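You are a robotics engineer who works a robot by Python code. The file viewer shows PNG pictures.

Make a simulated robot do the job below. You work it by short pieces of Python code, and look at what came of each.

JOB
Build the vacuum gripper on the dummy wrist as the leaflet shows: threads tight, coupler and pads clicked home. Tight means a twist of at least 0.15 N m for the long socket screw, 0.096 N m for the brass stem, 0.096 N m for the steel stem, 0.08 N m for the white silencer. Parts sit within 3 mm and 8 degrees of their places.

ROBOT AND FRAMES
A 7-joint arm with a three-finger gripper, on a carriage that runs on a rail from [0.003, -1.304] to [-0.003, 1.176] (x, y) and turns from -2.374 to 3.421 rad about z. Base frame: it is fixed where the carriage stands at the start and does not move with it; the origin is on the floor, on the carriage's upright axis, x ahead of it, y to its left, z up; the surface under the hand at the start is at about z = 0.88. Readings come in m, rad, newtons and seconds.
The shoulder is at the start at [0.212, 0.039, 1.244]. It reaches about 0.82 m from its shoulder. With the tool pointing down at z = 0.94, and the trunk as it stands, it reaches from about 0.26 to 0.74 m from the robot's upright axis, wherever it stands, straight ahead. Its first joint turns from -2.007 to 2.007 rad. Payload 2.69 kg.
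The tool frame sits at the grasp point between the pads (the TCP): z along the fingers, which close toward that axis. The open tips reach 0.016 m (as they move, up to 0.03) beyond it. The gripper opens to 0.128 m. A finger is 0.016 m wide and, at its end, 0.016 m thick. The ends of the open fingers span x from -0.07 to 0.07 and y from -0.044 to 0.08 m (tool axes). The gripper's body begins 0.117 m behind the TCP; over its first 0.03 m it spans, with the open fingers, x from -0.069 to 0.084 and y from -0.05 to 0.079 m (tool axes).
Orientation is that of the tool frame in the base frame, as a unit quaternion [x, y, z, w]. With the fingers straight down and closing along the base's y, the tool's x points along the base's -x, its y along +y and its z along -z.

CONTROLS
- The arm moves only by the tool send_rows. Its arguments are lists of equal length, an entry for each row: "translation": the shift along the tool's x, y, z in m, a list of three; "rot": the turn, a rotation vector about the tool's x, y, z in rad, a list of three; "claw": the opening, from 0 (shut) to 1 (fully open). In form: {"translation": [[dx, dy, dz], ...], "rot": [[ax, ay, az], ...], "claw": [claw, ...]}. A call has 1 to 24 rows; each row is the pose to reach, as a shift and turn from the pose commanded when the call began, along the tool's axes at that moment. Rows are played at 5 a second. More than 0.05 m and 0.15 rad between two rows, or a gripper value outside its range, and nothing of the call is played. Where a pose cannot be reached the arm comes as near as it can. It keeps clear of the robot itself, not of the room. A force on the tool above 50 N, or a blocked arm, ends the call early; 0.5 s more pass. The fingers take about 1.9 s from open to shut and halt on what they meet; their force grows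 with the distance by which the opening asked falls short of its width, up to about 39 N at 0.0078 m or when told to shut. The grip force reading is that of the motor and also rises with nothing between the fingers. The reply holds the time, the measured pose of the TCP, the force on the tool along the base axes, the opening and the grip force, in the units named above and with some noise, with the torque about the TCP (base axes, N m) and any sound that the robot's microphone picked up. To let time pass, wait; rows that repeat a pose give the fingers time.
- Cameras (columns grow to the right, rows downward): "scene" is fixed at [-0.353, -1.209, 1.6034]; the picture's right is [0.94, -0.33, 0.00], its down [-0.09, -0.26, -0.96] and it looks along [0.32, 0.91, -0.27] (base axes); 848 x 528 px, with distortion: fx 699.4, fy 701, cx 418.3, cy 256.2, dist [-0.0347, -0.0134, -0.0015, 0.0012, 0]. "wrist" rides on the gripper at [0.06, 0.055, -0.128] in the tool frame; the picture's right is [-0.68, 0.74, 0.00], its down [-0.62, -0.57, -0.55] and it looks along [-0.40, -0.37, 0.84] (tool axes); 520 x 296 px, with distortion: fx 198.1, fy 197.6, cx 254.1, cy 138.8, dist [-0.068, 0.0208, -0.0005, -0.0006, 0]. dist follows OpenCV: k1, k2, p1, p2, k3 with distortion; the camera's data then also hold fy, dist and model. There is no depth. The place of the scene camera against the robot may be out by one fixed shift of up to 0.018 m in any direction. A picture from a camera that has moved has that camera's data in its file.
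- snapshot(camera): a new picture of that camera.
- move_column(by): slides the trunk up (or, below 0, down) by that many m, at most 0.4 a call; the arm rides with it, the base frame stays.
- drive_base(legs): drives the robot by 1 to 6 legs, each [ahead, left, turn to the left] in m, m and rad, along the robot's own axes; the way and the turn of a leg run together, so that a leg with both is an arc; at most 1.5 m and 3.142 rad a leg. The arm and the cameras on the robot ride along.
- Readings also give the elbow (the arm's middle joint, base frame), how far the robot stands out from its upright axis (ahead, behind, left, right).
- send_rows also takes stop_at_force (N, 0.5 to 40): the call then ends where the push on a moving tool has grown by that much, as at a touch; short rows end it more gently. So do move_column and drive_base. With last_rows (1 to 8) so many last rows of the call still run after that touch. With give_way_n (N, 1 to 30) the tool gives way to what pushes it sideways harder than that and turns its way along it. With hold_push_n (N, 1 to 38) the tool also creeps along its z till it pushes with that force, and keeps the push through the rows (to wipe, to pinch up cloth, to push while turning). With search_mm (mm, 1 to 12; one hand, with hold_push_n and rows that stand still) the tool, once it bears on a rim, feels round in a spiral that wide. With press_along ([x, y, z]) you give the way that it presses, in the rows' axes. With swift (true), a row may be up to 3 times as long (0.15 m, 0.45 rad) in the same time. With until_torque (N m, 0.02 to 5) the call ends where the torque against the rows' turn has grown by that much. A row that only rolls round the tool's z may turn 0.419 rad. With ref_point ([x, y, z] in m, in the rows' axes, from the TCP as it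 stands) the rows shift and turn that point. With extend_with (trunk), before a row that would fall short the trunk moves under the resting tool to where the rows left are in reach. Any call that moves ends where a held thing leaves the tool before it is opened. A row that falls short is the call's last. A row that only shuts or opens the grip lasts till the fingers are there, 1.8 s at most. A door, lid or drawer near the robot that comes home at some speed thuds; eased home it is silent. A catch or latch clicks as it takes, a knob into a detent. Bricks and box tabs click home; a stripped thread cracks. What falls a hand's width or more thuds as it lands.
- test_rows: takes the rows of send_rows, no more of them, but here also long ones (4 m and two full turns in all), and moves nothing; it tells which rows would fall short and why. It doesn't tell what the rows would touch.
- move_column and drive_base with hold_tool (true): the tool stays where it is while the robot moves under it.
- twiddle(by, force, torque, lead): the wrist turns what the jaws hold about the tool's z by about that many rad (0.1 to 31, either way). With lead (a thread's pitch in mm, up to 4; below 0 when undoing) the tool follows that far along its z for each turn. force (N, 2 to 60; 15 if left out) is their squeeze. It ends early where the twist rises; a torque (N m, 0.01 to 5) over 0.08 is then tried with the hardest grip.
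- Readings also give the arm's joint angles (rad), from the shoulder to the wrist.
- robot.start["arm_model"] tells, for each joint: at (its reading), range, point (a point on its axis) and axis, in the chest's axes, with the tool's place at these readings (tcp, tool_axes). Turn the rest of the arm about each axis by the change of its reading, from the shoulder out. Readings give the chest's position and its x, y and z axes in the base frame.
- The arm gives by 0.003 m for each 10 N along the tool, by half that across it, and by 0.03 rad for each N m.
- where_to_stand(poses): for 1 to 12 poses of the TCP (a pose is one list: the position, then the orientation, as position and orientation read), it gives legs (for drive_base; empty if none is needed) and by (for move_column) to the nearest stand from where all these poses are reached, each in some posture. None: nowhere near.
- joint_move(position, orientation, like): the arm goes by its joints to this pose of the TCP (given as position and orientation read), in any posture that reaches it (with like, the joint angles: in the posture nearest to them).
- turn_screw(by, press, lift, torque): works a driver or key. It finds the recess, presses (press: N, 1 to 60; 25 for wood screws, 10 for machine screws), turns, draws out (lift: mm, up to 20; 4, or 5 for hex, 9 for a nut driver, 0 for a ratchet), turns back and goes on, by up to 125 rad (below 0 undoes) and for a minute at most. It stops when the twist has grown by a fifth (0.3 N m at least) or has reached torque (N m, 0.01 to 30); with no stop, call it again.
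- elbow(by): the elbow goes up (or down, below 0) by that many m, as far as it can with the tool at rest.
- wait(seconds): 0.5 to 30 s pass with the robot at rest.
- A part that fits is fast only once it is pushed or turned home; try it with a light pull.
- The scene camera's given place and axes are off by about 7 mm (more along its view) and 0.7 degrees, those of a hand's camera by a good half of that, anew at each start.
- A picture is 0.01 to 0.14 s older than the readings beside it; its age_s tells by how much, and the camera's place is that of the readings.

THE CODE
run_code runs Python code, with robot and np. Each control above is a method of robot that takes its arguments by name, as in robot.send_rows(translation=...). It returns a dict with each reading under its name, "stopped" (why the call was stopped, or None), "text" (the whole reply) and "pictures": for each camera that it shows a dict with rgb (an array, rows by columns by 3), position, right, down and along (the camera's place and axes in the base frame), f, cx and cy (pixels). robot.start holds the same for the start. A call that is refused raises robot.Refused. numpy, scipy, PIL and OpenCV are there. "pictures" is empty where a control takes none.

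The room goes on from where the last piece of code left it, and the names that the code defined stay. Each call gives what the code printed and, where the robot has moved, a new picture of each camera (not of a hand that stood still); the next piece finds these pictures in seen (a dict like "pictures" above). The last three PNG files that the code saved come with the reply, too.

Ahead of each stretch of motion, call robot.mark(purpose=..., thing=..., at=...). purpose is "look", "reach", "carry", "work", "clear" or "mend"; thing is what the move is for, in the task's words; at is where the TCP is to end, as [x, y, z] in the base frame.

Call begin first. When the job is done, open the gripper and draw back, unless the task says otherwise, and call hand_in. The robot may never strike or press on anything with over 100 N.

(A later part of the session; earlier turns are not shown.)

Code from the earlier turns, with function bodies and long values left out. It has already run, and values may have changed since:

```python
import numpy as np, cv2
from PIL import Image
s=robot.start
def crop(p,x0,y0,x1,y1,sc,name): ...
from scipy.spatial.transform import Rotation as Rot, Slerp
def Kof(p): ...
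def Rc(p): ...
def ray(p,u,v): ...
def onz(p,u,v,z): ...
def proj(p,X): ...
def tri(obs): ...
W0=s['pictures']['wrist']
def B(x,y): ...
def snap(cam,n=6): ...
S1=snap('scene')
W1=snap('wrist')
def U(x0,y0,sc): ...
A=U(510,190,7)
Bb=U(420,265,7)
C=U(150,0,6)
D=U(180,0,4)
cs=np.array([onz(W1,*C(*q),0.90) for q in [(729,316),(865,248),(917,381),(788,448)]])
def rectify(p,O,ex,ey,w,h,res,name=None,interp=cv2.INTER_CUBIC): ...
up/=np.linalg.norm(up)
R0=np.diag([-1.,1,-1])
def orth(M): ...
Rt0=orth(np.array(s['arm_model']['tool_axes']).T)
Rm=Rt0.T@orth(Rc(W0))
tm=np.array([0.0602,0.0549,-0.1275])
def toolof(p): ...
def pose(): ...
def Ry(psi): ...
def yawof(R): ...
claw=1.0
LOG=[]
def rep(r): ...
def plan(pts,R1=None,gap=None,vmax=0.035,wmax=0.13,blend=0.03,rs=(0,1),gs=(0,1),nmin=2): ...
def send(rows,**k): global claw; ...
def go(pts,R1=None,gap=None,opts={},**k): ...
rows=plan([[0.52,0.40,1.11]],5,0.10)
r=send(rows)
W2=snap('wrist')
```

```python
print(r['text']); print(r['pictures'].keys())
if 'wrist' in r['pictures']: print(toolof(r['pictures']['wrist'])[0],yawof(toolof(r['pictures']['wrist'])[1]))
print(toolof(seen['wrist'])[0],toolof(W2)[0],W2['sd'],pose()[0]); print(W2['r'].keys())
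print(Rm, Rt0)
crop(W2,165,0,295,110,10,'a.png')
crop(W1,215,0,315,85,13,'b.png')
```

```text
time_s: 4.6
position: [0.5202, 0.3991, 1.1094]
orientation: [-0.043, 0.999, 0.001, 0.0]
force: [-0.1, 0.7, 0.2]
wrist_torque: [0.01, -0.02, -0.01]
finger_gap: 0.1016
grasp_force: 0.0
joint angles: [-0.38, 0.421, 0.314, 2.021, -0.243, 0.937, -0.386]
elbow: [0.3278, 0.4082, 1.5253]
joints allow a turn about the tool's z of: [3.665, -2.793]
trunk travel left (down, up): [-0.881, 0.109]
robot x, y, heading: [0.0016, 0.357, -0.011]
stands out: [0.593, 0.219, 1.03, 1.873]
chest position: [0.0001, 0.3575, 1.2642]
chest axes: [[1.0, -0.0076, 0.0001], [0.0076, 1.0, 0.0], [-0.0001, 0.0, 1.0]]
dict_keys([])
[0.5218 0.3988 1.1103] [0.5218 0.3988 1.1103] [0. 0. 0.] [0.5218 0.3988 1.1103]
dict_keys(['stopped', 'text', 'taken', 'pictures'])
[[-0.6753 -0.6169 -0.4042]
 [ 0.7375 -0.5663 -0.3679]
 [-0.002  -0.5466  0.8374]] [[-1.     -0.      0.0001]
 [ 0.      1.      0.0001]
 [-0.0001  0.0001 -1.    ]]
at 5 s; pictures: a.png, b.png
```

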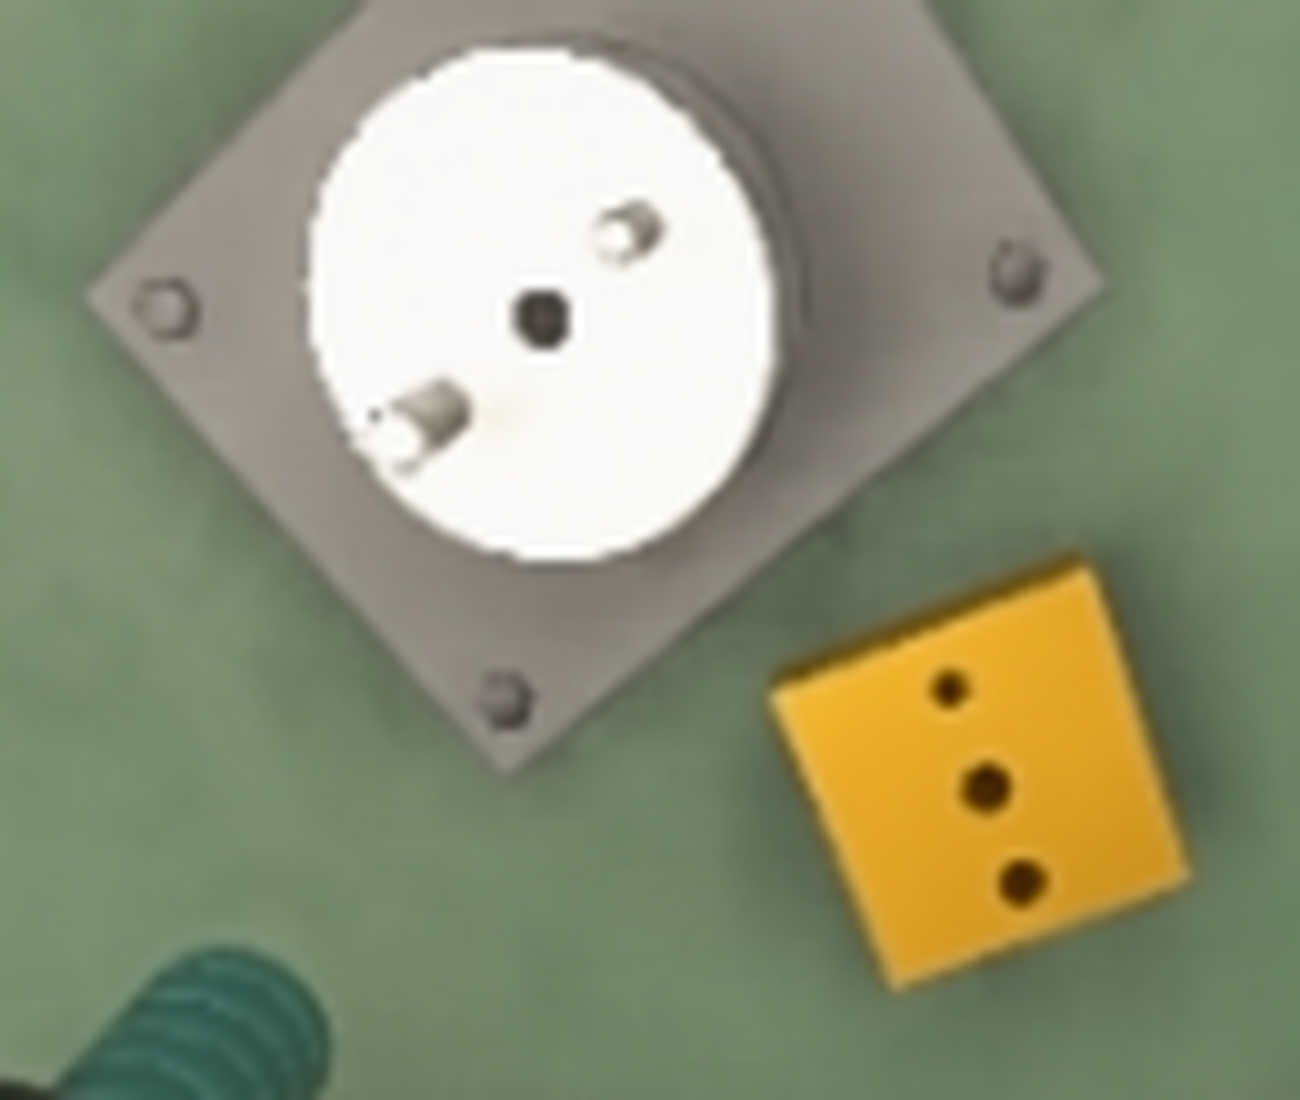

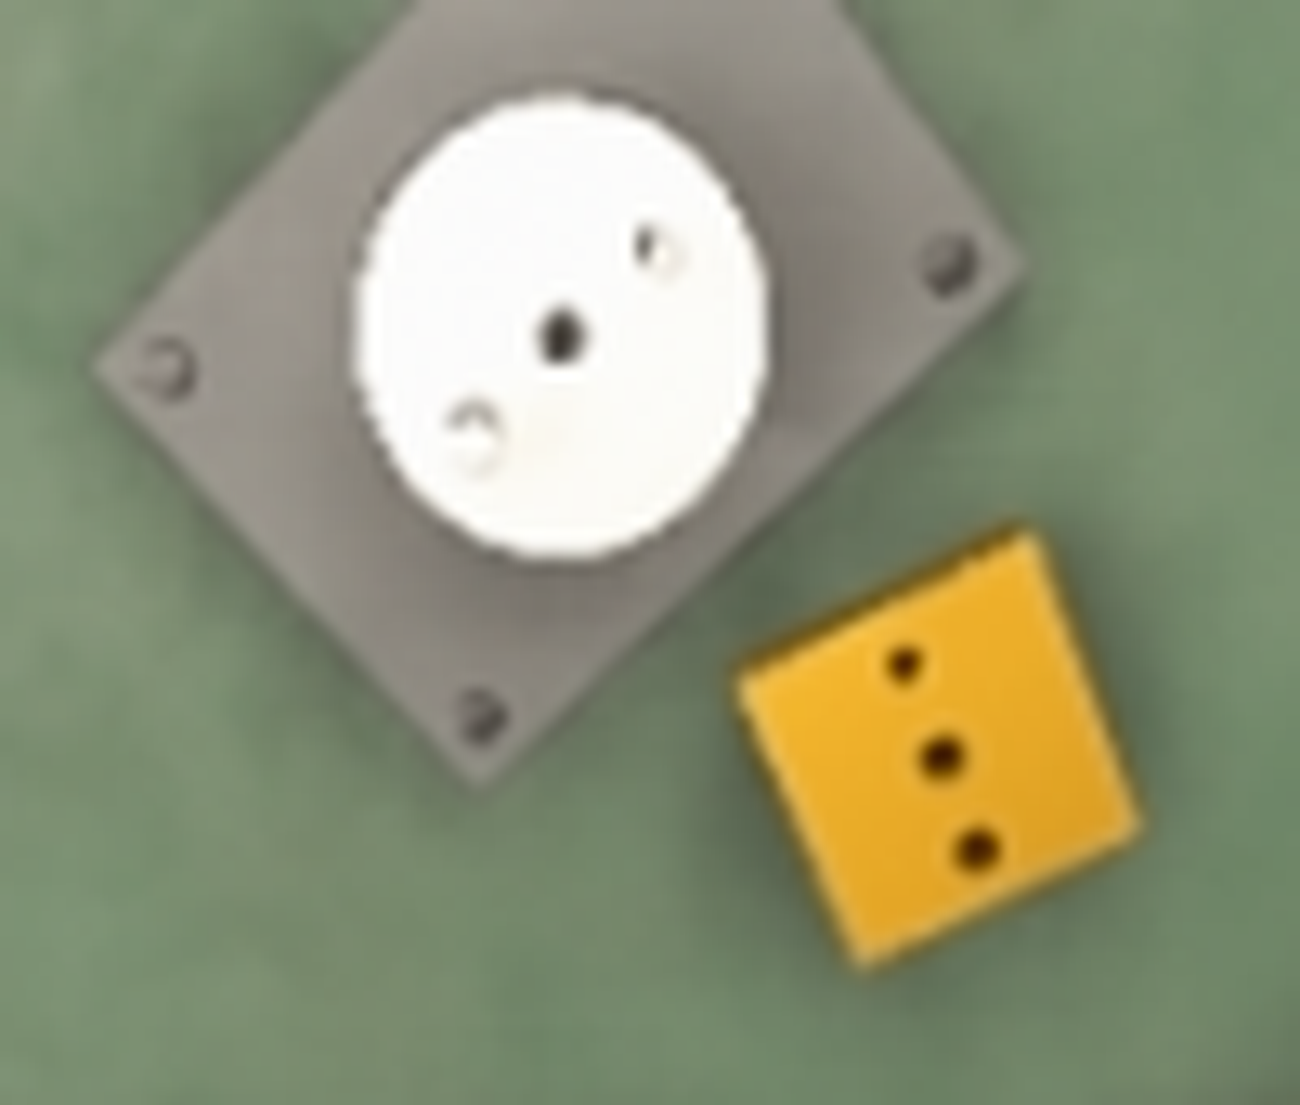

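```python
from PIL import ImageDraw
from scipy.optimize import least_squares
from scipy import ndimage as ndi
CAL=np.zeros(6);SCAL=np.zeros(6)
def cam(p,cal=None,tool=False):
    q=dict(p)
    if p['f']>500:
        c=SCAL if cal is None else cal
        R=Rot.from_rotvec(c[3:]).as_matrix()@orth(Rc(p));o=p['position']+c[:3]
    else:
        c=CAL if cal is None else cal
        t,Rt=(np.zeros(3),np.eye(3)) if tool else toolof(p)
        R=Rt@Rot.from_rotvec(c[3:]).as_matrix()@Rm;o=t+Rt@(tm+c[:3])
    q['position']=o;q['right'],q['down'],q['along']=R.T;return q
def circ(c,r,n=40):
    a=np.linspace(0,2*np.pi,n+1);return np.array(c)+r*np.stack([np.cos(a),np.sin(a),0*a],1)
def over(p,box,sc,lines=[],name=None,gamma=1):
    x0,y0,x1,y1=[int(round(v)) for v in box]
    a=(255*(p['rgb']/255.)**gamma).astype(np.uint8)
    im=Image.fromarray(a).crop((x0,y0,x1,y1)).resize(((x1-x0)*sc,(y1-y0)*sc),Image.BICUBIC);d=ImageDraw.Draw(im)
    for L in lines:
        uv=np.atleast_2d(proj(p,L));xy=(uv-[x0,y0]+.5)*sc-.5
        if len(xy)==1: x,y=xy[0];d.line([x-6,y,x+6,y],fill=(255,0,255));d.line([x,y-6,x,y+6],fill=(255,0,255))
        else: d.line([tuple(v) for v in xy],fill=(255,0,255))
    if name: im.save(name)
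    return im
def tile(ims,name,cols=None):
    cols=cols or len(ims);w=max(i.width for i in ims);h=max(i.height for i in ims)
    o=Image.new('RGB',(w*cols,h*int(np.ceil(len(ims)/cols))))
    for k,i in enumerate(ims): o.paste(i,(w*(k%cols),h*(k//cols)))
    o.save(name)
FA=np.radians([90,210,330])
ims=[]
for W,g,zt in((W1,0.1281,0.016),(W2,0.1016,0.023)):
    q=cam(W,tool=True)
    for a in FA:
        c=np.array([np.cos(a),np.sin(a),0])*(g/2+.008)
        u,v=proj(q,c+[0,0,zt-.012])
        ims.append(over(q,(u-25,v-25,u+25,v+25),10,[circ(c+[0,0,zt-k],.008) for k in(0,.025)]))
tile(ims,'a.png',3)
```

```text
at 5 s; pictures: a.png
```

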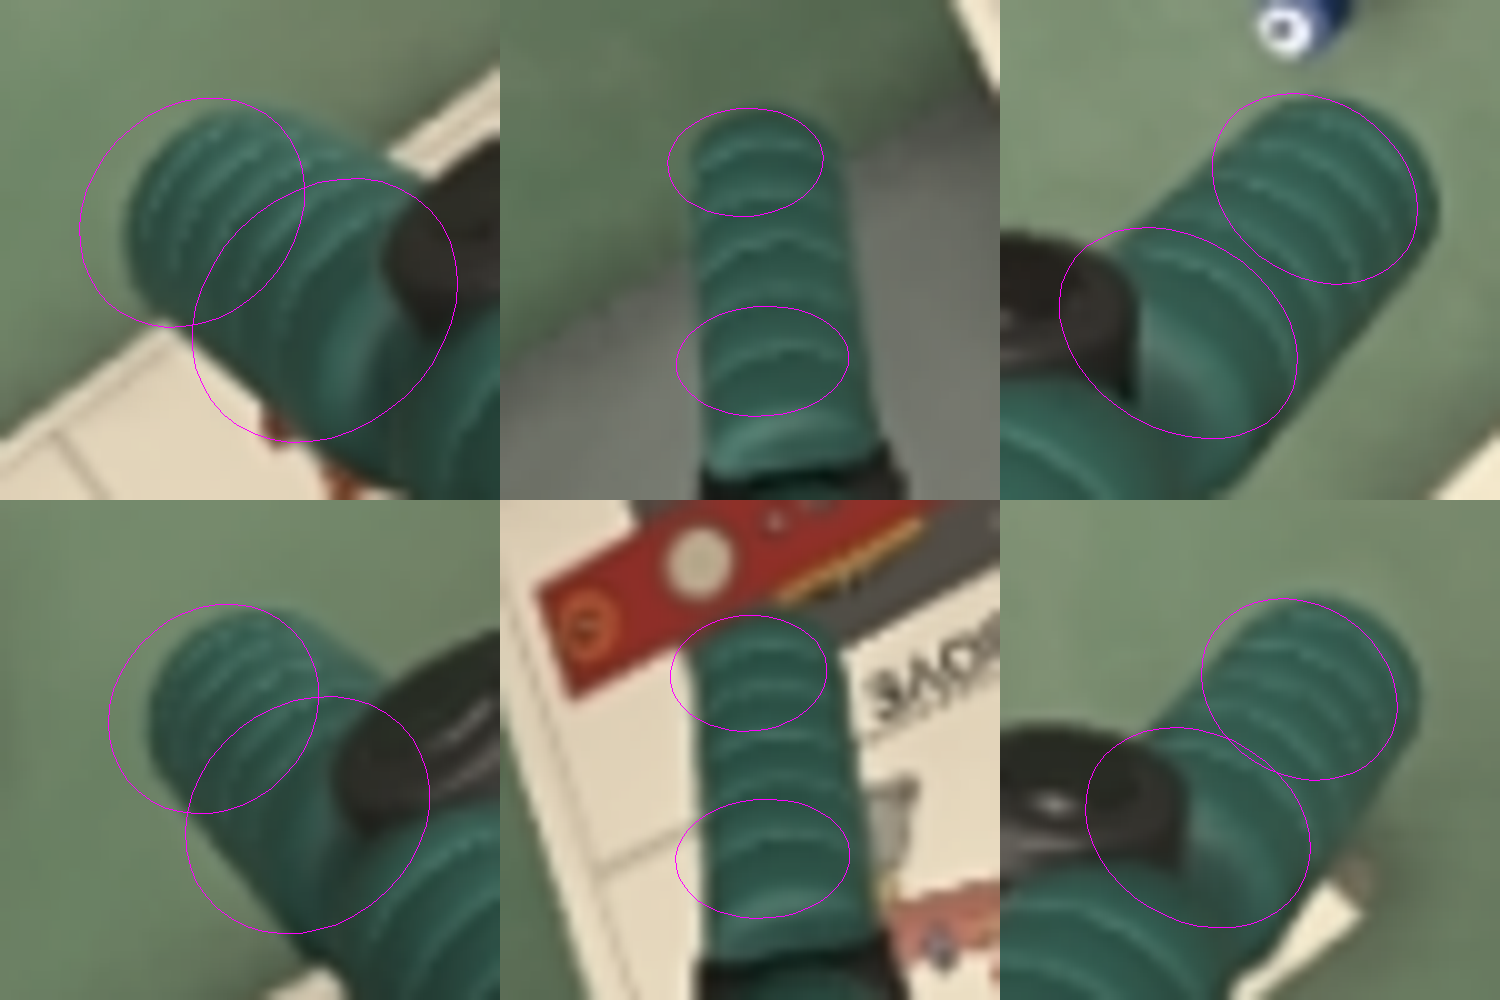

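```python
def rays(p,uv):
    n=cv2.undistortPointsIter(np.array(uv,float).reshape(-1,1,2),Kof(p),np.array(p['dist'],float),None,None,(3,50,1e-9))[:,0]
    d=np.c_[n,np.ones(len(n))]@Rc(p).T; return d/np.linalg.norm(d,axis=1)[:,None]
def onzs(p,uv,z):
    d=rays(p,uv);o=p['position'];return o+d*((z-o[2])/d[:,2])[:,None]
def edges(p,uv,nr,w=3,chan=None):
    im=p['rgb'].astype(float) if chan is None else chan[...,None]
    t=np.arange(-w-1,w+1.01,.1);out=[];st=[]
    co=[ndi.spline_filter(im[...,k],3) for k in range(im.shape[2])]
    for a,n in zip(uv,nr):
        xy=a+t[:,None]*n
        v=np.stack([ndi.map_coordinates(c,[xy[:,1],xy[:,0]],order=3,prefilter=False,mode='nearest') for c in co],1)
        g=np.linalg.norm(ndi.gaussian_filter1d(v,4,axis=0,order=1),axis=1)*10;g[:10]=0;g[-10:]=0
        i=g.argmax();out.append(xy[i]);st.append(g[i] if 10<i<len(t)-11 else 0)
    return np.array(out),np.array(st)
def cyl_outline(q,c,r,z0,z1,ns=10):
    d=np.array(c[:2])-q['position'][:2];D=np.linalg.norm(d);b=np.arctan2(-d[1],-d[0]);h=np.arccos(min(1,r/D));uv=[];nr=[]
    for sg in(-1,1):
        e=np.array([np.cos(b+sg*h),np.sin(b+sg*h)])
        P=np.array([[*(c[:2]+r*e),z] for z in np.linspace(z0,z1,ns)]);u=proj(q,P)
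        t=u[-1]-u[0];n=np.array([t[1],-t[0]])/np.linalg.norm(t)
        if n@(proj(q,P[0]+[*(e*.001),0])-u[0])<0:n=-n
        uv+=list(u);nr+=[n]*ns
    return np.array(uv),np.array(nr)
def arc_outline(q,c,r,a0,a1,n=14):
    a=np.linspace(a0,a1,n);E=np.stack([np.cos(a),np.sin(a),0*a],1);T=np.stack([-np.sin(a),np.cos(a),0*a],1)
    u=proj(q,c+r*E);t=proj(q,c+r*E+1e-4*T)-u;nr=np.stack([t[:,1],-t[:,0]],1);nr/=np.linalg.norm(nr,axis=1)[:,None]
    nr*=np.sign(((proj(q,c+(r+1e-4)*E)-u)*nr).sum(1))[:,None];return u,nr
def side_dist(q,uv,c):
    d=rays(q,uv)[:,:2];d/=np.linalg.norm(d,axis=1)[:,None];e=np.array(c[:2])-q['position'][:2]
    return d[:,0]*e[1]-d[:,1]*e[0]
FING={}
def fingeredges(name,g,zt,shift=None,which=(0,1,2)):
    q=cam(V[name],tool=True);out=[];ims=[]
    for k in which:
        a=FA[k];c=np.array([np.cos(a),np.sin(a),0])*(g/2+.008);sh=np.array(shift[k] if shift else (0,0))
        u,n=cyl_outline(q,c,.008,zt-.004,zt-.016,7);e1,s1=edges(q,u+sh,n,1.8)
        d=q['position'][:2]-c[:2];b=np.arctan2(d[1],d[0])
        u,n=arc_outline(q,c+[0,0,zt],.0077,b-1,b+1,9);e2,s2=edges(q,u+sh,n,1.8)
        out.append((k,e1[s1>6],e2[s2>6]))
    FING[name]=(g,zt,out)
V=dict(W0=W0,W1=W1,W2=W2,S1=S1);OBS={}
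def add(v,f,**k):
    for n,xy in k.items(): OBS[(v,n)]=np.array(f(*xy))
I=lambda x,y:(x,y)
add('W0',D,leafBR=(815,133),rs=(351,237),rb=(415,178),orange=(694,166),brass=(594,50),steel=(506,126),cart=(357,443),rc1=(292,245),rc2=(336,296))
add('W1',C,leafBR=(706,737),rs=(174,856),rb=(231,801),orange=(548,791),brass=(333,744),steel=(261,810),cart=(224,1065),rc1=(109,864),rc2=(176,914),sil=(623,604),black=(189,327),blue=(79,521),screw=(414,655))
add('W1',U(215,0,13),fh=(561,336),boltF=(166,370),boltR=(482,718),boltB=(949,265),ys=(904,664),yc=(941,756),yb=(977,849),y1=(733,684),y2=(1033,532),y3=(1145,826),y4=(860,972),pF=(89,366),pR=(480,792),pB=(1030,265))
add('W2',U(165,0,10),fh=(542,319),boltF=(167,308),boltR=(505,701),boltB=(1017,273),ys=(949,689),yc=(986,788),yb=(1023,882),y1=(767,696),y2=(1089,564),y3=(1192,877),y4=(893,993),pF=(84,296),pR=(506,779),pB=(1109,284))
add('W2',U(0,0,3),sil=(647,391),blue=(278,307),orange=(604,492),leafBR=(708,464),leafBL=(1302,105),black=(344,185))
add('W1',I,leafBL=(413,13),leafTR=(319,227))
add('S1',Bb,fh=(563,268),yc=(780,334),ys=(736,336),yb=(825,332),sil=(986,376),black=(579,537),blue=(738,617),screw=(980,424),boltF=(527,453),boltR=(712,425),brass=(1054,414),steel=(1131,466),rb=(1199,698),rs=(1283,757),orange=(1246,486))
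add('S1',A,leafBR=(597,995),leafBL=(90,657),leafTR=(995,288));add('S1',B,cart=(1107,503))
for nm,g,zt in(('W0',.128,.016),('W1',.128,.016),('W2',.1016,.023)): fingeredges(nm,g,zt,shift=[(3.5,0),(2.2,0),(2.5,0)])
PT={};EXTRA=[]
def BA(verbose=True,wf=1.0):
    global CAL,SCAL,PT,FP
    cnt={}
    for v,n in OBS: cnt.setdefault(n,[]).append(v)
    names=[n for n in cnt if len(cnt[n])>1]
    X0=np.array([tri([(cam(V[v]),*OBS[(v,n)]) for v in cnt[n]])[0] for n in names])
    fn=list(FING);x0=np.r_[CAL,SCAL,X0.ravel(),.008,.0077,.008,[FING[f][1] for f in fn]];k0=12+3*len(names)
    by={v:[i for i,n in enumerate(names) if (v,n) in OBS] for v in V};by={v:i for v,i in by.items() if i}
    def res(x,show=False):
        X=x[12:k0].reshape(-1,3);o=[x[:3]/.004,x[3:6]/.007,x[6:9]/.015,x[9:12]/.012,(x[k0:k0+3]-[.008,.0077,.008])/.0005]
        for v,ii in by.items():
            q=cam(V[v],x[6:12] if v[0]=='S' else x[:6]);e=np.atleast_2d(proj(q,X[ii]))-np.array([OBS[(v,names[i])] for i in ii]);o.append(e.ravel()/.25)
            if show: print(v,'rms %.2f'%np.sqrt((e**2).mean()),'mean',e.mean(0).round(2),[(names[i],ee.round(1).tolist()) for i,ee in zip(ii,e) if np.abs(ee).max()>.6])
        for j,f in enumerate(fn):
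            g,zt0,out=FING[f];q=cam(V[f],x[:6],tool=True);zt=x[k0+3+j];o.append([(zt-zt0)/(.0006 if g>.127 else .003)]);ee=[]
            for k,e1,e2 in out:
                c=np.array([np.cos(FA[k]),np.sin(FA[k])])*(g/2+x[k0+2])
                if len(e1): ee.append(np.abs(side_dist(q,e1,c))-x[k0])
                if len(e2): ee.append(np.linalg.norm(onzs(q,e2,zt)[:,:2]-c,axis=1)-x[k0+1])
            ee=np.concatenate(ee);o.append(ee/.0004*wf)
            if show: print('fing',f,'rms mm %.2f'%(1e3*np.sqrt((ee**2).mean())),'zt',round(zt,4))
        return np.concatenate(o)
    so=least_squares(res,x0,loss='soft_l1',f_scale=1.5,x_scale=.001);x=so.x
    CAL,SCAL=x[:6],x[6:12];PT=dict(zip(names,x[12:k0].reshape(-1,3)));FP=x[k0:k0+3]
    sd=np.sqrt(np.diag(np.linalg.inv(so.jac.T@so.jac)))
    print('CAL',CAL,'sd',sd[:6],'\nSCAL',SCAL,'FP',FP);res(x,True)
    if verbose:
        for i,n in enumerate(names):
            if verbose is True or n in verbose: print(n,PT[n],sd[12+3*i:15+3*i])
BA()
```

```text
CAL [ 0.0037 -0.0003  0.0043  0.0144 -0.019  -0.0026] sd [0.0004 0.0004 0.0009 0.0016 0.0011 0.0007] 
SCAL [-0.0092  0.008  -0.0219 -0.0115 -0.0081 -0.0064] FP [0.0078 0.0078 0.0078]
W0 rms 0.22 mean [0.05 0.06] []
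W1 rms 0.17 mean [-0.03  0.04] []
W2 rms 0.13 mean [ 0.02 -0.06] []
S1 rms 0.22 mean [0.   0.04] [('orange', [-0.3, 1.0])]
fing W0 rms mm 0.52 zt 0.0156
fing W1 rms mm 0.32 zt 0.0162
fing W2 rms mm 0.30 zt 0.0242
leafBR [0.6546 0.2445 0.8847] [0.0008 0.0008 0.0012]
rs [0.5191 0.0074 0.8955] [0.0008 0.0009 0.0014]
rb [0.5189 0.0555 0.895 ] [0.0008 0.0008 0.0013]
orange [0.6157 0.1777 0.9065] [0.0007 0.0008 0.0013]
brass [0.5179 0.1529 0.9575] [0.0007 0.0008 0.0013]
steel [0.5176 0.104  0.9573] [0.0008 0.0008 0.0014]
cart [ 0.6143 -0.0696  0.9215] [0.0008 0.0009 0.0014]
rc1 [ 0.4987 -0.0202  0.8988] [0.0008 0.0009 0.002 ]
rc2 [ 0.5394 -0.0207  0.8997] [0.001  0.001  0.0023]
sil [0.5653 0.2735 0.9219] [0.0006 0.0008 0.0012]
black [0.3736 0.224  0.9034] [0.0006 0.0009 0.0014]
blue [0.3881 0.1313 0.9102] [0.0007 0.001  0.0013]
screw [0.5182 0.1996 0.937 ] [0.0007 0.0009 0.0012]
fh [0.4487 0.3936 0.936 ] [0.0005 0.0006 0.0017]
boltF [0.41   0.3389 0.8856] [0.0006 0.0007 0.0016]
boltR [0.488  0.3391 0.8872] [0.0006 0.0007 0.0015]
boltB [0.4883 0.4474 0.8851] [0.0011 0.0005 0.0083]
ys [0.5311 0.4019 0.8955] [0.0007 0.0006 0.0017]
yc [0.5481 0.397  0.8961] [0.0007 0.0006 0.0017]
yb [0.5655 0.3921 0.8966] [0.0007 0.0007 0.0016]
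y1 [0.5128 0.3776 0.899 ] [0.0011 0.0011 0.0054]
y2 [0.528  0.432  0.8996] [0.0018 0.0006 0.0074]
y3 [0.5792 0.4173 0.907 ] [0.0023 0.0007 0.0061]
y4 [0.5672 0.3622 0.9006] [0.0017 0.0012 0.0049]
pF [0.4001 0.3288 0.8817] [0.0007 0.0012 0.0036]
pR [0.4976 0.3304 0.8892] [0.0009 0.0015 0.0046]
pB [0.4991 0.4582 0.877 ] [0.0015 0.0007 0.0103]
leafBL [0.6624 0.6639 0.8829] [0.0019 0.0018 0.0033]
leafTR [0.8029 0.2457 1.1462] [0.0015 0.0009 0.0014]
at 5 s; pictures: none, as the robot has not moved
```

```python
robot.mark(purpose="reach",thing="yellow spacer",at=[0.5432,0.3984,0.91])
r=go([[0.5432,0.3984,0.99],[0.5432,0.3984,0.955]],14.1,0.077)
W3=V['W3']=snap('wrist')
q=cam(W3)
over(q,(0,0,520,296),3,[PT[n] for n in PT if (PT[n]-q['position'])@q['along']>0.05],'b.png')
over(q,(150,0,330,160),8,[PT[n] for n in ('ys','yc','yb','boltR','boltB','sil')],'c.png')
ex=PT['leafBR']-PT['leafBL'];ex/=np.linalg.norm(ex);up=PT['leafTR']-PT['leafBR'];up/=np.linalg.norm(up)
rectify(q,PT['leafBL']+up*0.31,ex,-up,0.43,0.32,0.00035,'a.png');
```

```text
t 6.3 pos [0.5413 0.4002 0.9534] rd [0.539, 0.4005, 0.9525] ypr [14.19 -0.07 -0.13] F [0.6, 0.5, -0.7] T [-0.01, -0.04, 0.01] gap 0.0781 gf 0.0 stop None q [-0.386, 0.422, 0.784, 2.032, -0.093, 0.377, -0.393]
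   >> joints allow a turn about the tool's z of: [3.665, -2.793]
at 6 s; pictures: scene, wrist, b.png, c.png, a.png
```

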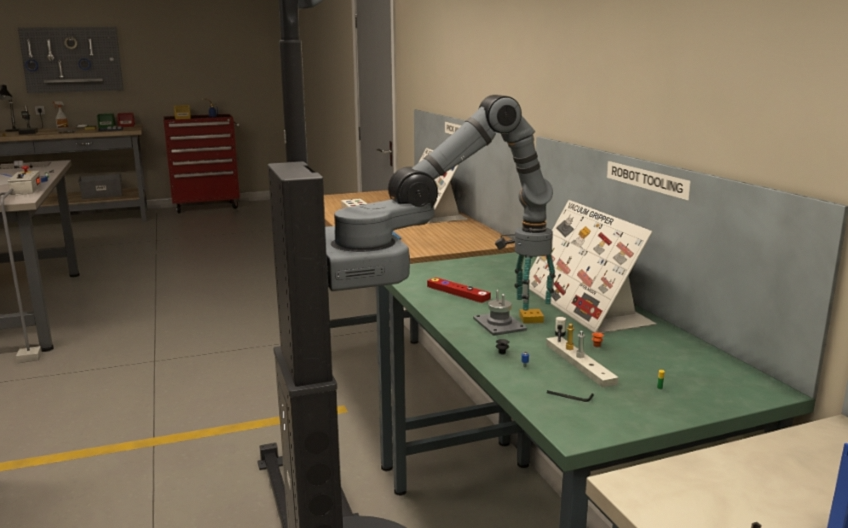

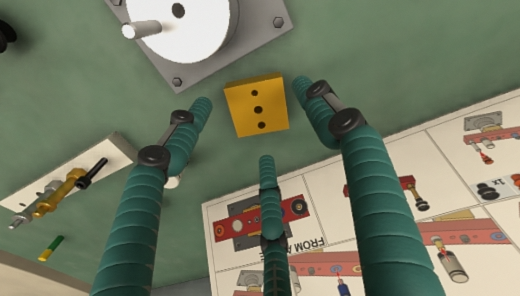

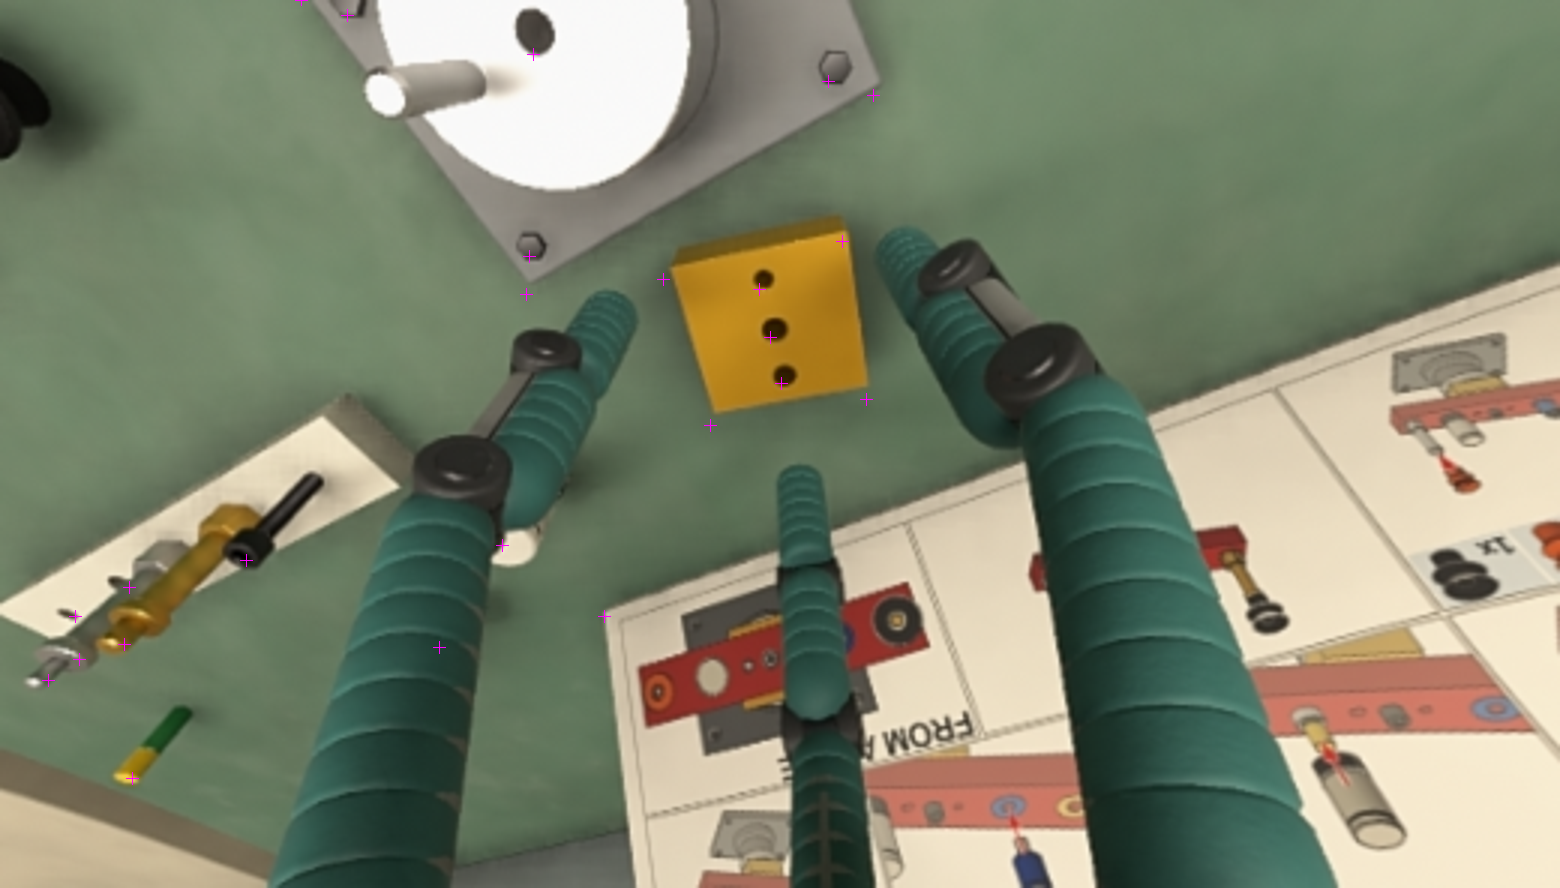

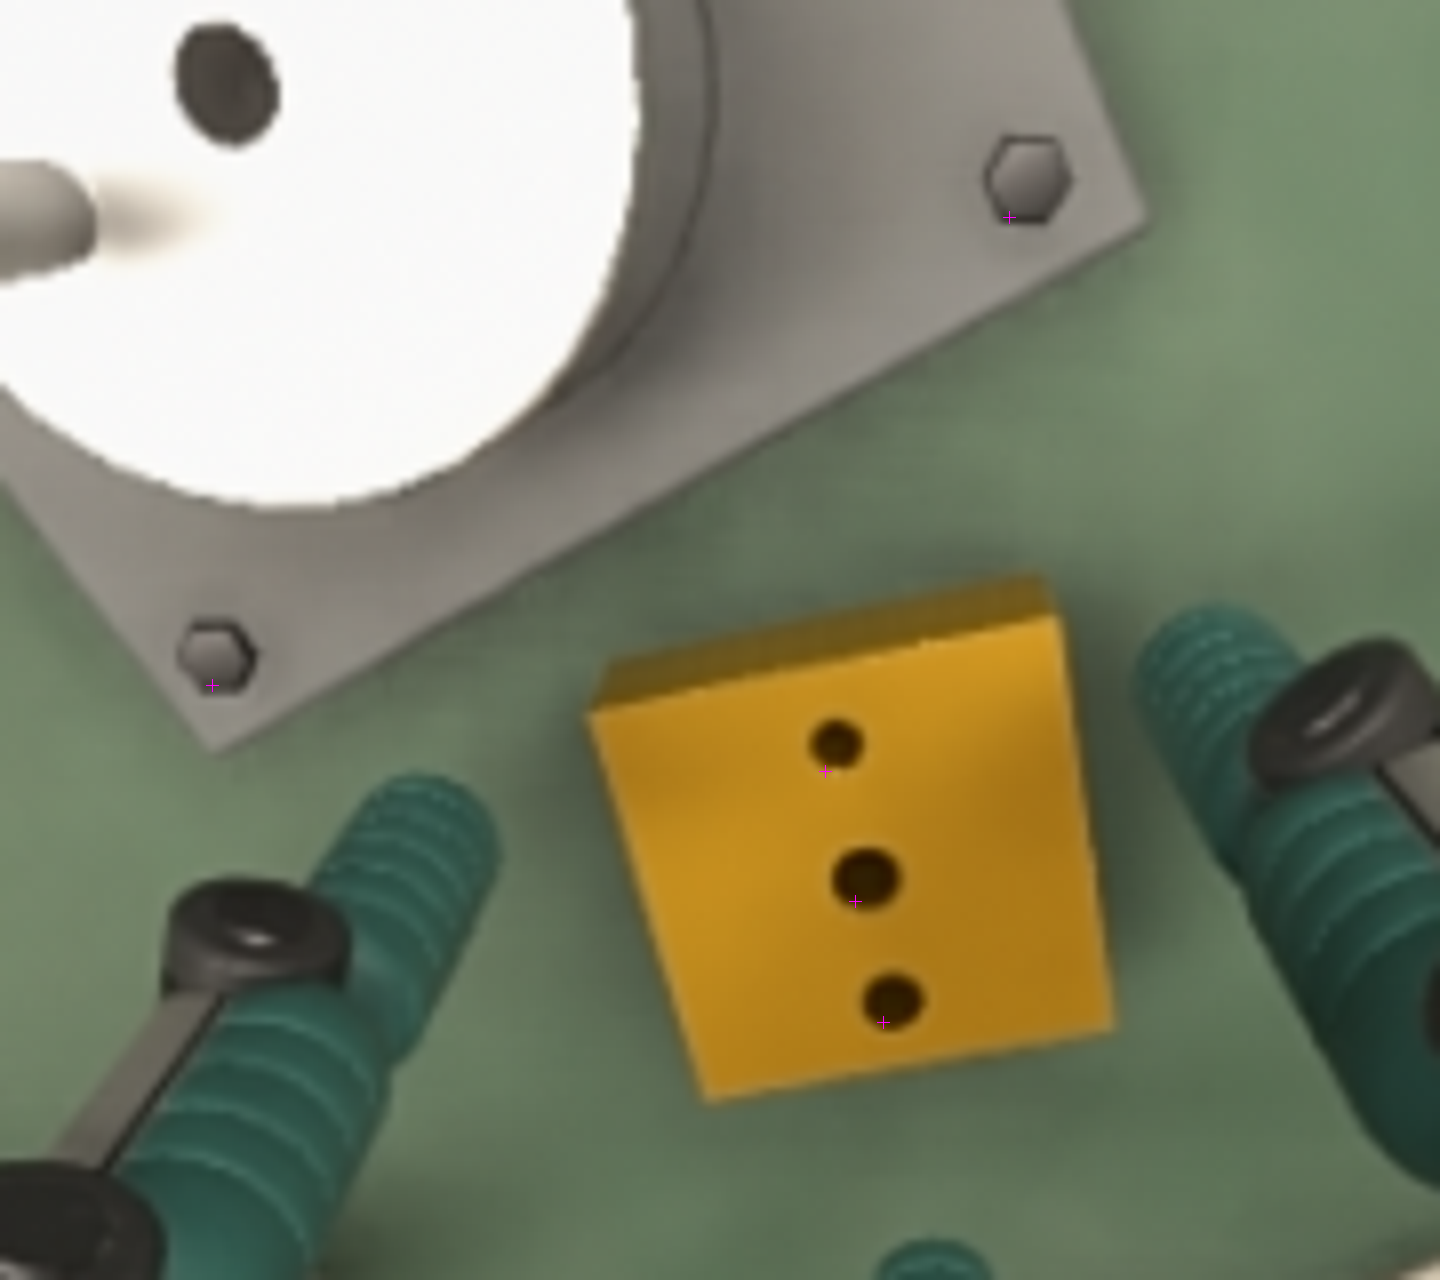

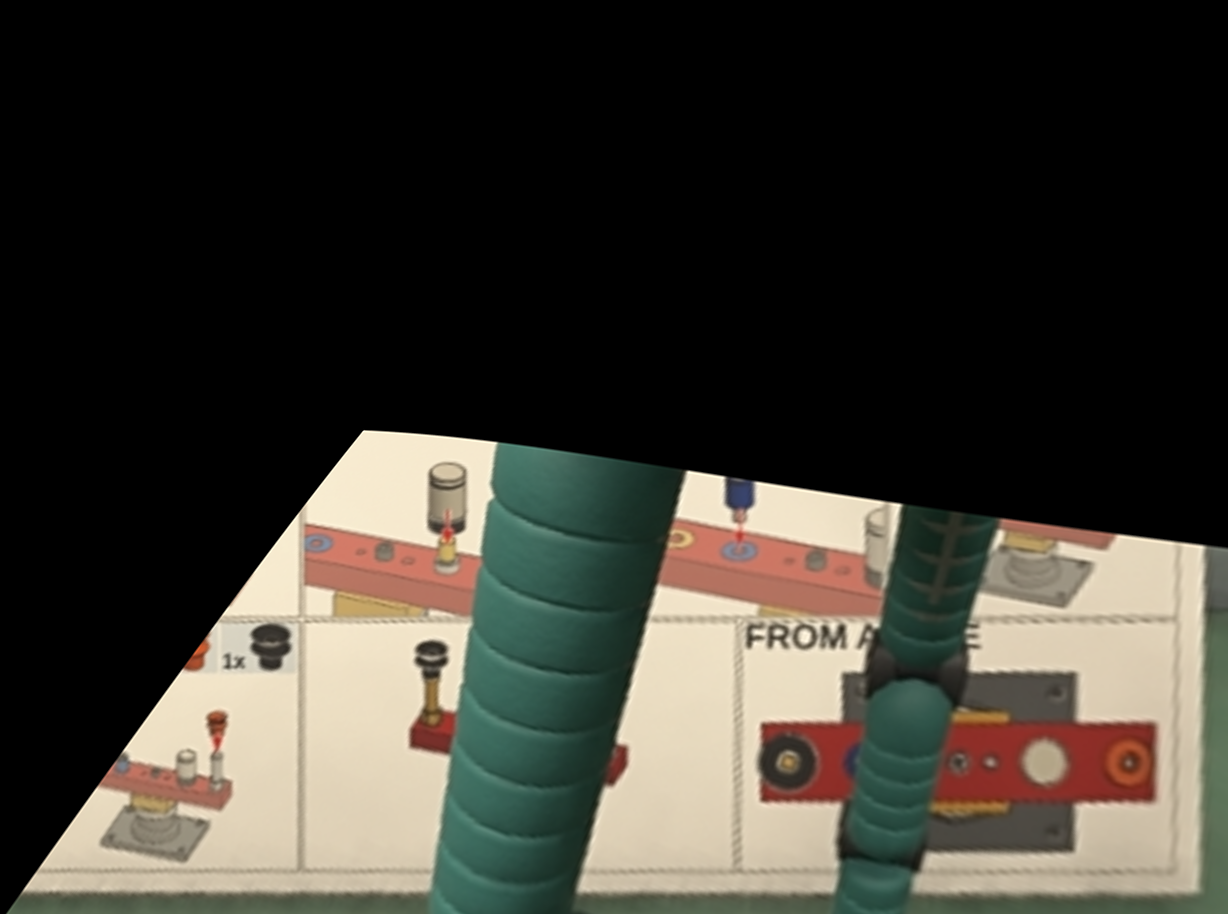

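```python
add('W3',U(150,0,8),fh=(227,84),boltR=(216,657),boltB=(1028,179),pR=(214,757),pB=(1151,219),ys=(836,744),yc=(866,879),yb=(893,1001),y1=(586,715),y2=(1060,615),y3=(1116,1027),y4=(706,1104))
add('W3',U(0,0,3),leafBR=(604,607),brass=(108,644),steel=(34,681),screw=(240,555),cart=(126,778),rs=(67,613))
fingeredges('W3',.0781,.028)
BA()
for i in range(3):
    r=robot.wait(seconds=0.5);print(r['position'],r['orientation'],pose()[0],r['robot x, y, heading'],r['chest position'])
```

```text
CAL [ 0.0034 -0.0007  0.0002  0.0064 -0.0099 -0.0038] sd [0.0002 0.0002 0.0007 0.0007 0.0006 0.0006] 
SCAL [-0.004   0.0158 -0.0136 -0.0096  0.0031 -0.0073] FP [0.0079 0.0075 0.0087]
W0 rms 0.27 mean [-0.03 -0.07] [('leafBR', [-0.8, -0.1])]
W1 rms 0.42 mean [-0.14  0.32] [('brass', [-1.1, 0.8]), ('steel', [-1.0, 0.9]), ('black', [0.0, 0.6]), ('boltF', [0.2, 0.6]), ('y1', [-0.0, 0.7]), ('pF', [0.1, 0.8]), ('leafBL', [-1.0, 0.9])]
W2 rms 0.65 mean [ 0.12 -0.8 ] [('leafBR', [0.2, -0.6]), ('blue', [-0.2, -0.7]), ('fh', [0.1, -1.7]), ('boltR', [0.1, -1.0]), ('boltB', [-0.1, -1.0]), ('ys', [0.3, -1.1]), ('yc', [0.2, -1.0]), ('yb', [0.1, -1.0]), ('y1', [0.5, -0.8]), ('y2', [0.3, -1.0]), ('y3', [0.2, -1.1]), ('y4', [0.3, -0.9]), ('pR', [0.1, -1.0]), ('pB', [-0.1, -1.3])]
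S1 rms 0.21 mean [0.   0.03] [('orange', [-0.3, 0.9])]
W3 rms 0.30 mean [-0.01  0.18] [('leafBR', [0.3, 1.6])]
fing W0 rms mm 0.54 zt 0.0157
fing W1 rms mm 0.24 zt 0.0162
fing W2 rms mm 0.26 zt 0.0245
fing W3 rms mm 0.17 zt 0.0282
leafBR [0.6496 0.248  0.8863] [0.0005 0.0005 0.0012]
rs [0.5143 0.0115 0.8985] [0.0005 0.0006 0.0009]
rb [0.5147 0.0597 0.8978] [0.0006 0.0005 0.001 ]
orange [0.6118 0.1817 0.9088] [0.0005 0.0006 0.0011]
brass [0.5133 0.1555 0.9623] [0.0004 0.0005 0.0008]
steel [0.5136 0.107  0.9617] [0.0004 0.0005 0.0008]
cart [ 0.6097 -0.0653  0.9234] [0.0005 0.0006 0.0009]
rc1 [ 0.4951 -0.0172  0.8981] [0.0006 0.0008 0.0018]
rc2 [ 0.536  -0.0176  0.8987] [0.0008 0.0009 0.0021]
sil [0.5617 0.2768 0.9252] [0.0006 0.0006 0.0011]
black [0.3708 0.2276 0.9085] [0.0005 0.0007 0.0011]
blue [0.3853 0.1359 0.9146] [0.0006 0.0008 0.0011]
screw [0.514  0.2031 0.9407] [0.0004 0.0007 0.0008]
fh [0.4447 0.3969 0.9405] [0.0003 0.0003 0.0012]
boltF [0.4066 0.3419 0.8907] [0.0005 0.0006 0.0012]
boltR [0.4838 0.3427 0.8911] [0.0004 0.0005 0.0011]
boltB [0.4825 0.4501 0.9064] [0.0007 0.0005 0.0072]
ys [0.527  0.4053 0.899 ] [0.0005 0.0003 0.0013]
yc [0.5441 0.4004 0.8995] [0.0006 0.0003 0.0013]
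yb [0.5614 0.3955 0.8998] [0.0006 0.0004 0.0013]
y1 [0.5105 0.3798 0.8954] [0.001  0.0011 0.0037]
y2 [0.5237 0.4354 0.9039] [0.0013 0.0003 0.0041]
y3 [0.5781 0.42   0.9012] [0.0017 0.0004 0.0029]
y4 [0.5652 0.3645 0.8972] [0.0014 0.001  0.0027]
pF [0.397  0.3316 0.8869] [0.0007 0.0011 0.0035]
pR [0.4941 0.3327 0.8886] [0.0005 0.001  0.0021]
pB [0.4927 0.4606 0.896 ] [0.0008 0.0006 0.0053]
leafBL [0.6593 0.6672 0.8853] [0.0018 0.0019 0.0028]
leafTR [0.8002 0.2481 1.146 ] [0.0013 0.0007 0.0012]
[0.5391, 0.4002, 0.9527] [-0.125, 0.992, 0.0, 0.001] [0.5415 0.3999 0.9536] [0.0016, 0.357, -0.011] [0.0002, 0.3575, 1.2642]
[0.5392, 0.4001, 0.9528] [-0.125, 0.992, 0.0, 0.001] [0.5414 0.3998 0.9536] [0.0016, 0.357, -0.011] [0.0002, 0.3575, 1.2642]
[0.5392, 0.4001, 0.9527] [-0.125, 0.992, 0.0, 0.001] [0.5415 0.3998 0.9536] [0.0016, 0.357, -0.011] [0.0003, 0.3575, 1.2642]
at 8 s; pictures: scene, wrist
```

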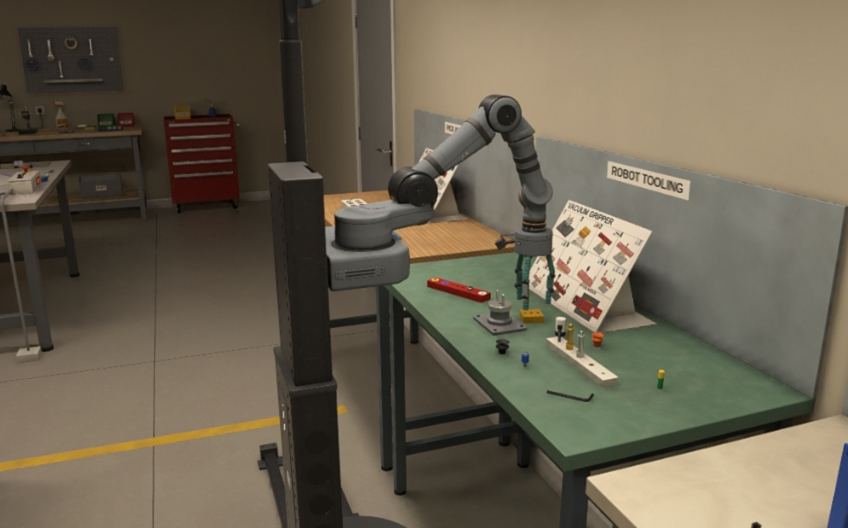

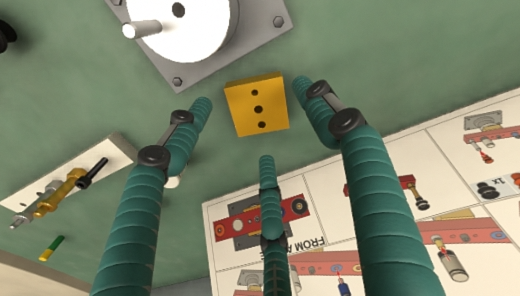

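```python
AM=s['arm_model']
def fk(q,cp,ca):
    R=np.eye(3);t=np.zeros(3)
    for a,p,ax,qq in zip(AM['at'],AM['point'],AM['axis'],q):
        Rj=Rot.from_rotvec(np.array(ax)/np.linalg.norm(ax)*(qq-a)).as_matrix();p=np.array(p)
        t=t+R@(p-Rj@p);R=R@Rj
    Ca=orth(np.array(ca).T);return cp+Ca@(t+R@np.array(AM['tcp'])),Ca@R@Rt0
ca=[[1.0,-0.0076,0.0001],[0.0076,1.0,0.0],[-0.0001,0.0,1.0]]
RD=dict(W0=[0.4829,0.0004,1.2594],W1=[0.4833,0.3545,1.2591],W2=[0.5202,0.3991,1.1094],W3=[0.539,0.4005,0.9525])
for n,qq,cp,c in(('W0',s['joint angles'],s['chest position'],np.eye(3)),('W1',s['joint angles'],[0.0001,0.3578,1.2642],ca),('W2',[-0.38,0.421,0.314,2.021,-0.243,0.937,-0.386],[0.0001,0.3575,1.2642],ca),('W3',[-0.386,0.422,0.784,2.032,-0.093,0.377,-0.393],[0.0002,0.3575,1.2642],ca)):
    p,R=fk(qq,np.array(cp),c);t,Rt=toolof(V[n]);print(n,'fk',p,yawof(R).round(2),'cam',t,yawof(Rt).round(2),'rd',RD[n])
Vk=dict(V)
for k in(1,-1):
    for n in RD:
        V[n]=dict(Vk[n]);V[n]['position']=Vk[n]['position']+k*(np.array(RD[n])-toolof(Vk[n])[0])
    print('--- k',k);BA(['fh','yc','rs'])
V=dict(Vk)
```

```text
W0 fk [ 0.4831 -0.0007  1.259 ] [-0.03 -0.05  0.02] cam [0.4826 0.     1.2587] [ 0.   -0.01  0.01] rd [0.4829, 0.0004, 1.2594]
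W1 fk [0.4829 0.354  1.2596] [-0.46 -0.05  0.02] cam [0.4825 0.3541 1.2593] [-0.4   0.07 -0.06] rd [0.4833, 0.3545, 1.2591]
W2 fk [0.5217 0.3999 1.1107] [ 4.94 -0.2   0.2 ] cam [0.5218 0.3988 1.1103] [ 4.83 -0.19 -0.04] rd [0.5202, 0.3991, 1.1094]
W3 fk [0.5413 0.4007 0.9533] [14.46  0.01  0.04] cam [0.5413 0.4002 0.9534] [14.19 -0.07 -0.13] rd [0.539, 0.4005, 0.9525]
--- k 1
CAL [ 0.0021 -0.0005 -0.0014  0.0065 -0.0003 -0.0029] sd [0.0002 0.0003 0.0007 0.0008 0.0006 0.0006] 
SCAL [-0.0011  0.0179 -0.0012 -0.0115  0.0132 -0.0079] FP [0.0079 0.0073 0.0088]
W0 rms 0.31 mean [-0.07 -0.13] [('leafBR', [-1.1, -0.2])]
W1 rms 0.42 mean [-0.26  0.24] [('brass', [-1.2, 0.8]), ('steel', [-1.1, 1.0]), ('leafBL', [-1.4, 0.6])]
W2 rms 0.51 mean [ 0.34 -0.48] [('fh', [0.5, -1.2]), ('boltR', [0.5, -0.6]), ('ys', [0.6, -0.7]), ('yc', [0.5, -0.7]), ('yb', [0.3, -0.6]), ('y1', [0.8, -0.5]), ('y2', [0.6, -0.6]), ('y3', [0.5, -0.8]), ('y4', [0.6, -0.6]), ('pR', [0.5, -0.6]), ('pB', [-0.1, -0.7])]
S1 rms 0.21 mean [0.   0.03] [('orange', [-0.3, 1.0])]
W3 rms 0.30 mean [-0.03  0.17] [('leafBR', [0.2, 1.6])]
fing W0 rms mm 0.57 zt 0.0157
fing W1 rms mm 0.25 zt 0.0162
fing W2 rms mm 0.27 zt 0.0247
fing W3 rms mm 0.19 zt 0.0284
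rs [0.5111 0.012  0.8998] [0.0005 0.0006 0.0009]
fh [0.4423 0.3975 0.9417] [0.0003 0.0003 0.0012]
yc [0.5412 0.4008 0.8999] [0.0006 0.0004 0.0013]
--- k -1
CAL [ 0.0047 -0.0009  0.0019  0.0065 -0.0194 -0.0047] sd [0.0002 0.0002 0.0007 0.0008 0.0007 0.0006] 
SCAL [-0.0071  0.0137 -0.0244 -0.0083 -0.0061 -0.0071] FP [0.0079 0.0078 0.0086]
W0 rms 0.28 mean [ 0.03 -0.02] [('leafBR', [-0.6, -0.0]), ('orange', [0.7, 0.1])]
W1 rms 0.46 mean [-0.    0.39] [('brass', [-1.0, 0.8]), ('steel', [-0.9, 0.9]), ('black', [0.3, 0.8]), ('boltF', [0.5, 0.8]), ('y1', [0.0, 0.9]), ('y3', [-0.1, 0.7]), ('pF', [0.1, 1.2]), ('leafBL', [-0.7, 1.2])]
W2 rms 0.89 mean [-0.07 -1.14] [('leafBR', [0.0, -1.0]), ('sil', [-0.1, -0.6]), ('black', [-0.2, -0.8]), ('blue', [-0.3, -1.0]), ('fh', [-0.4, -2.2]), ('boltF', [-0.2, -0.8]), ('boltR', [-0.1, -1.4]), ('boltB', [-0.1, -1.7]), ('ys', [-0.0, -1.5]), ('yc', [-0.0, -1.4]), ('yb', [-0.2, -1.3]), ('y1', [0.1, -1.1]), ('y2', [0.1, -1.4]), ('y3', [0.0, -1.3]), ('y4', [0.1, -1.2]), ('pR', [-0.1, -1.4]), ('pB', [-0.1, -1.9])]
S1 rms 0.20 mean [0.   0.01] [('orange', [-0.3, 0.6]), ('blue', [0.6, -0.0])]
W3 rms 0.29 mean [0.03 0.17] [('leafBR', [0.4, 1.6])]
fing W0 rms mm 0.53 zt 0.0156
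fing W1 rms mm 0.28 zt 0.0162
fing W2 rms mm 0.29 zt 0.0244
fing W3 rms mm 0.19 zt 0.0279
rs [0.5175 0.0108 0.897 ] [0.0005 0.0006 0.0009]
fh [0.4472 0.3964 0.9392] [0.0003 0.0003 0.0012]
yc [0.5472 0.4    0.8989] [0.0006 0.0003 0.0013]
at 8 s; pictures: none, as the robot has not moved
```

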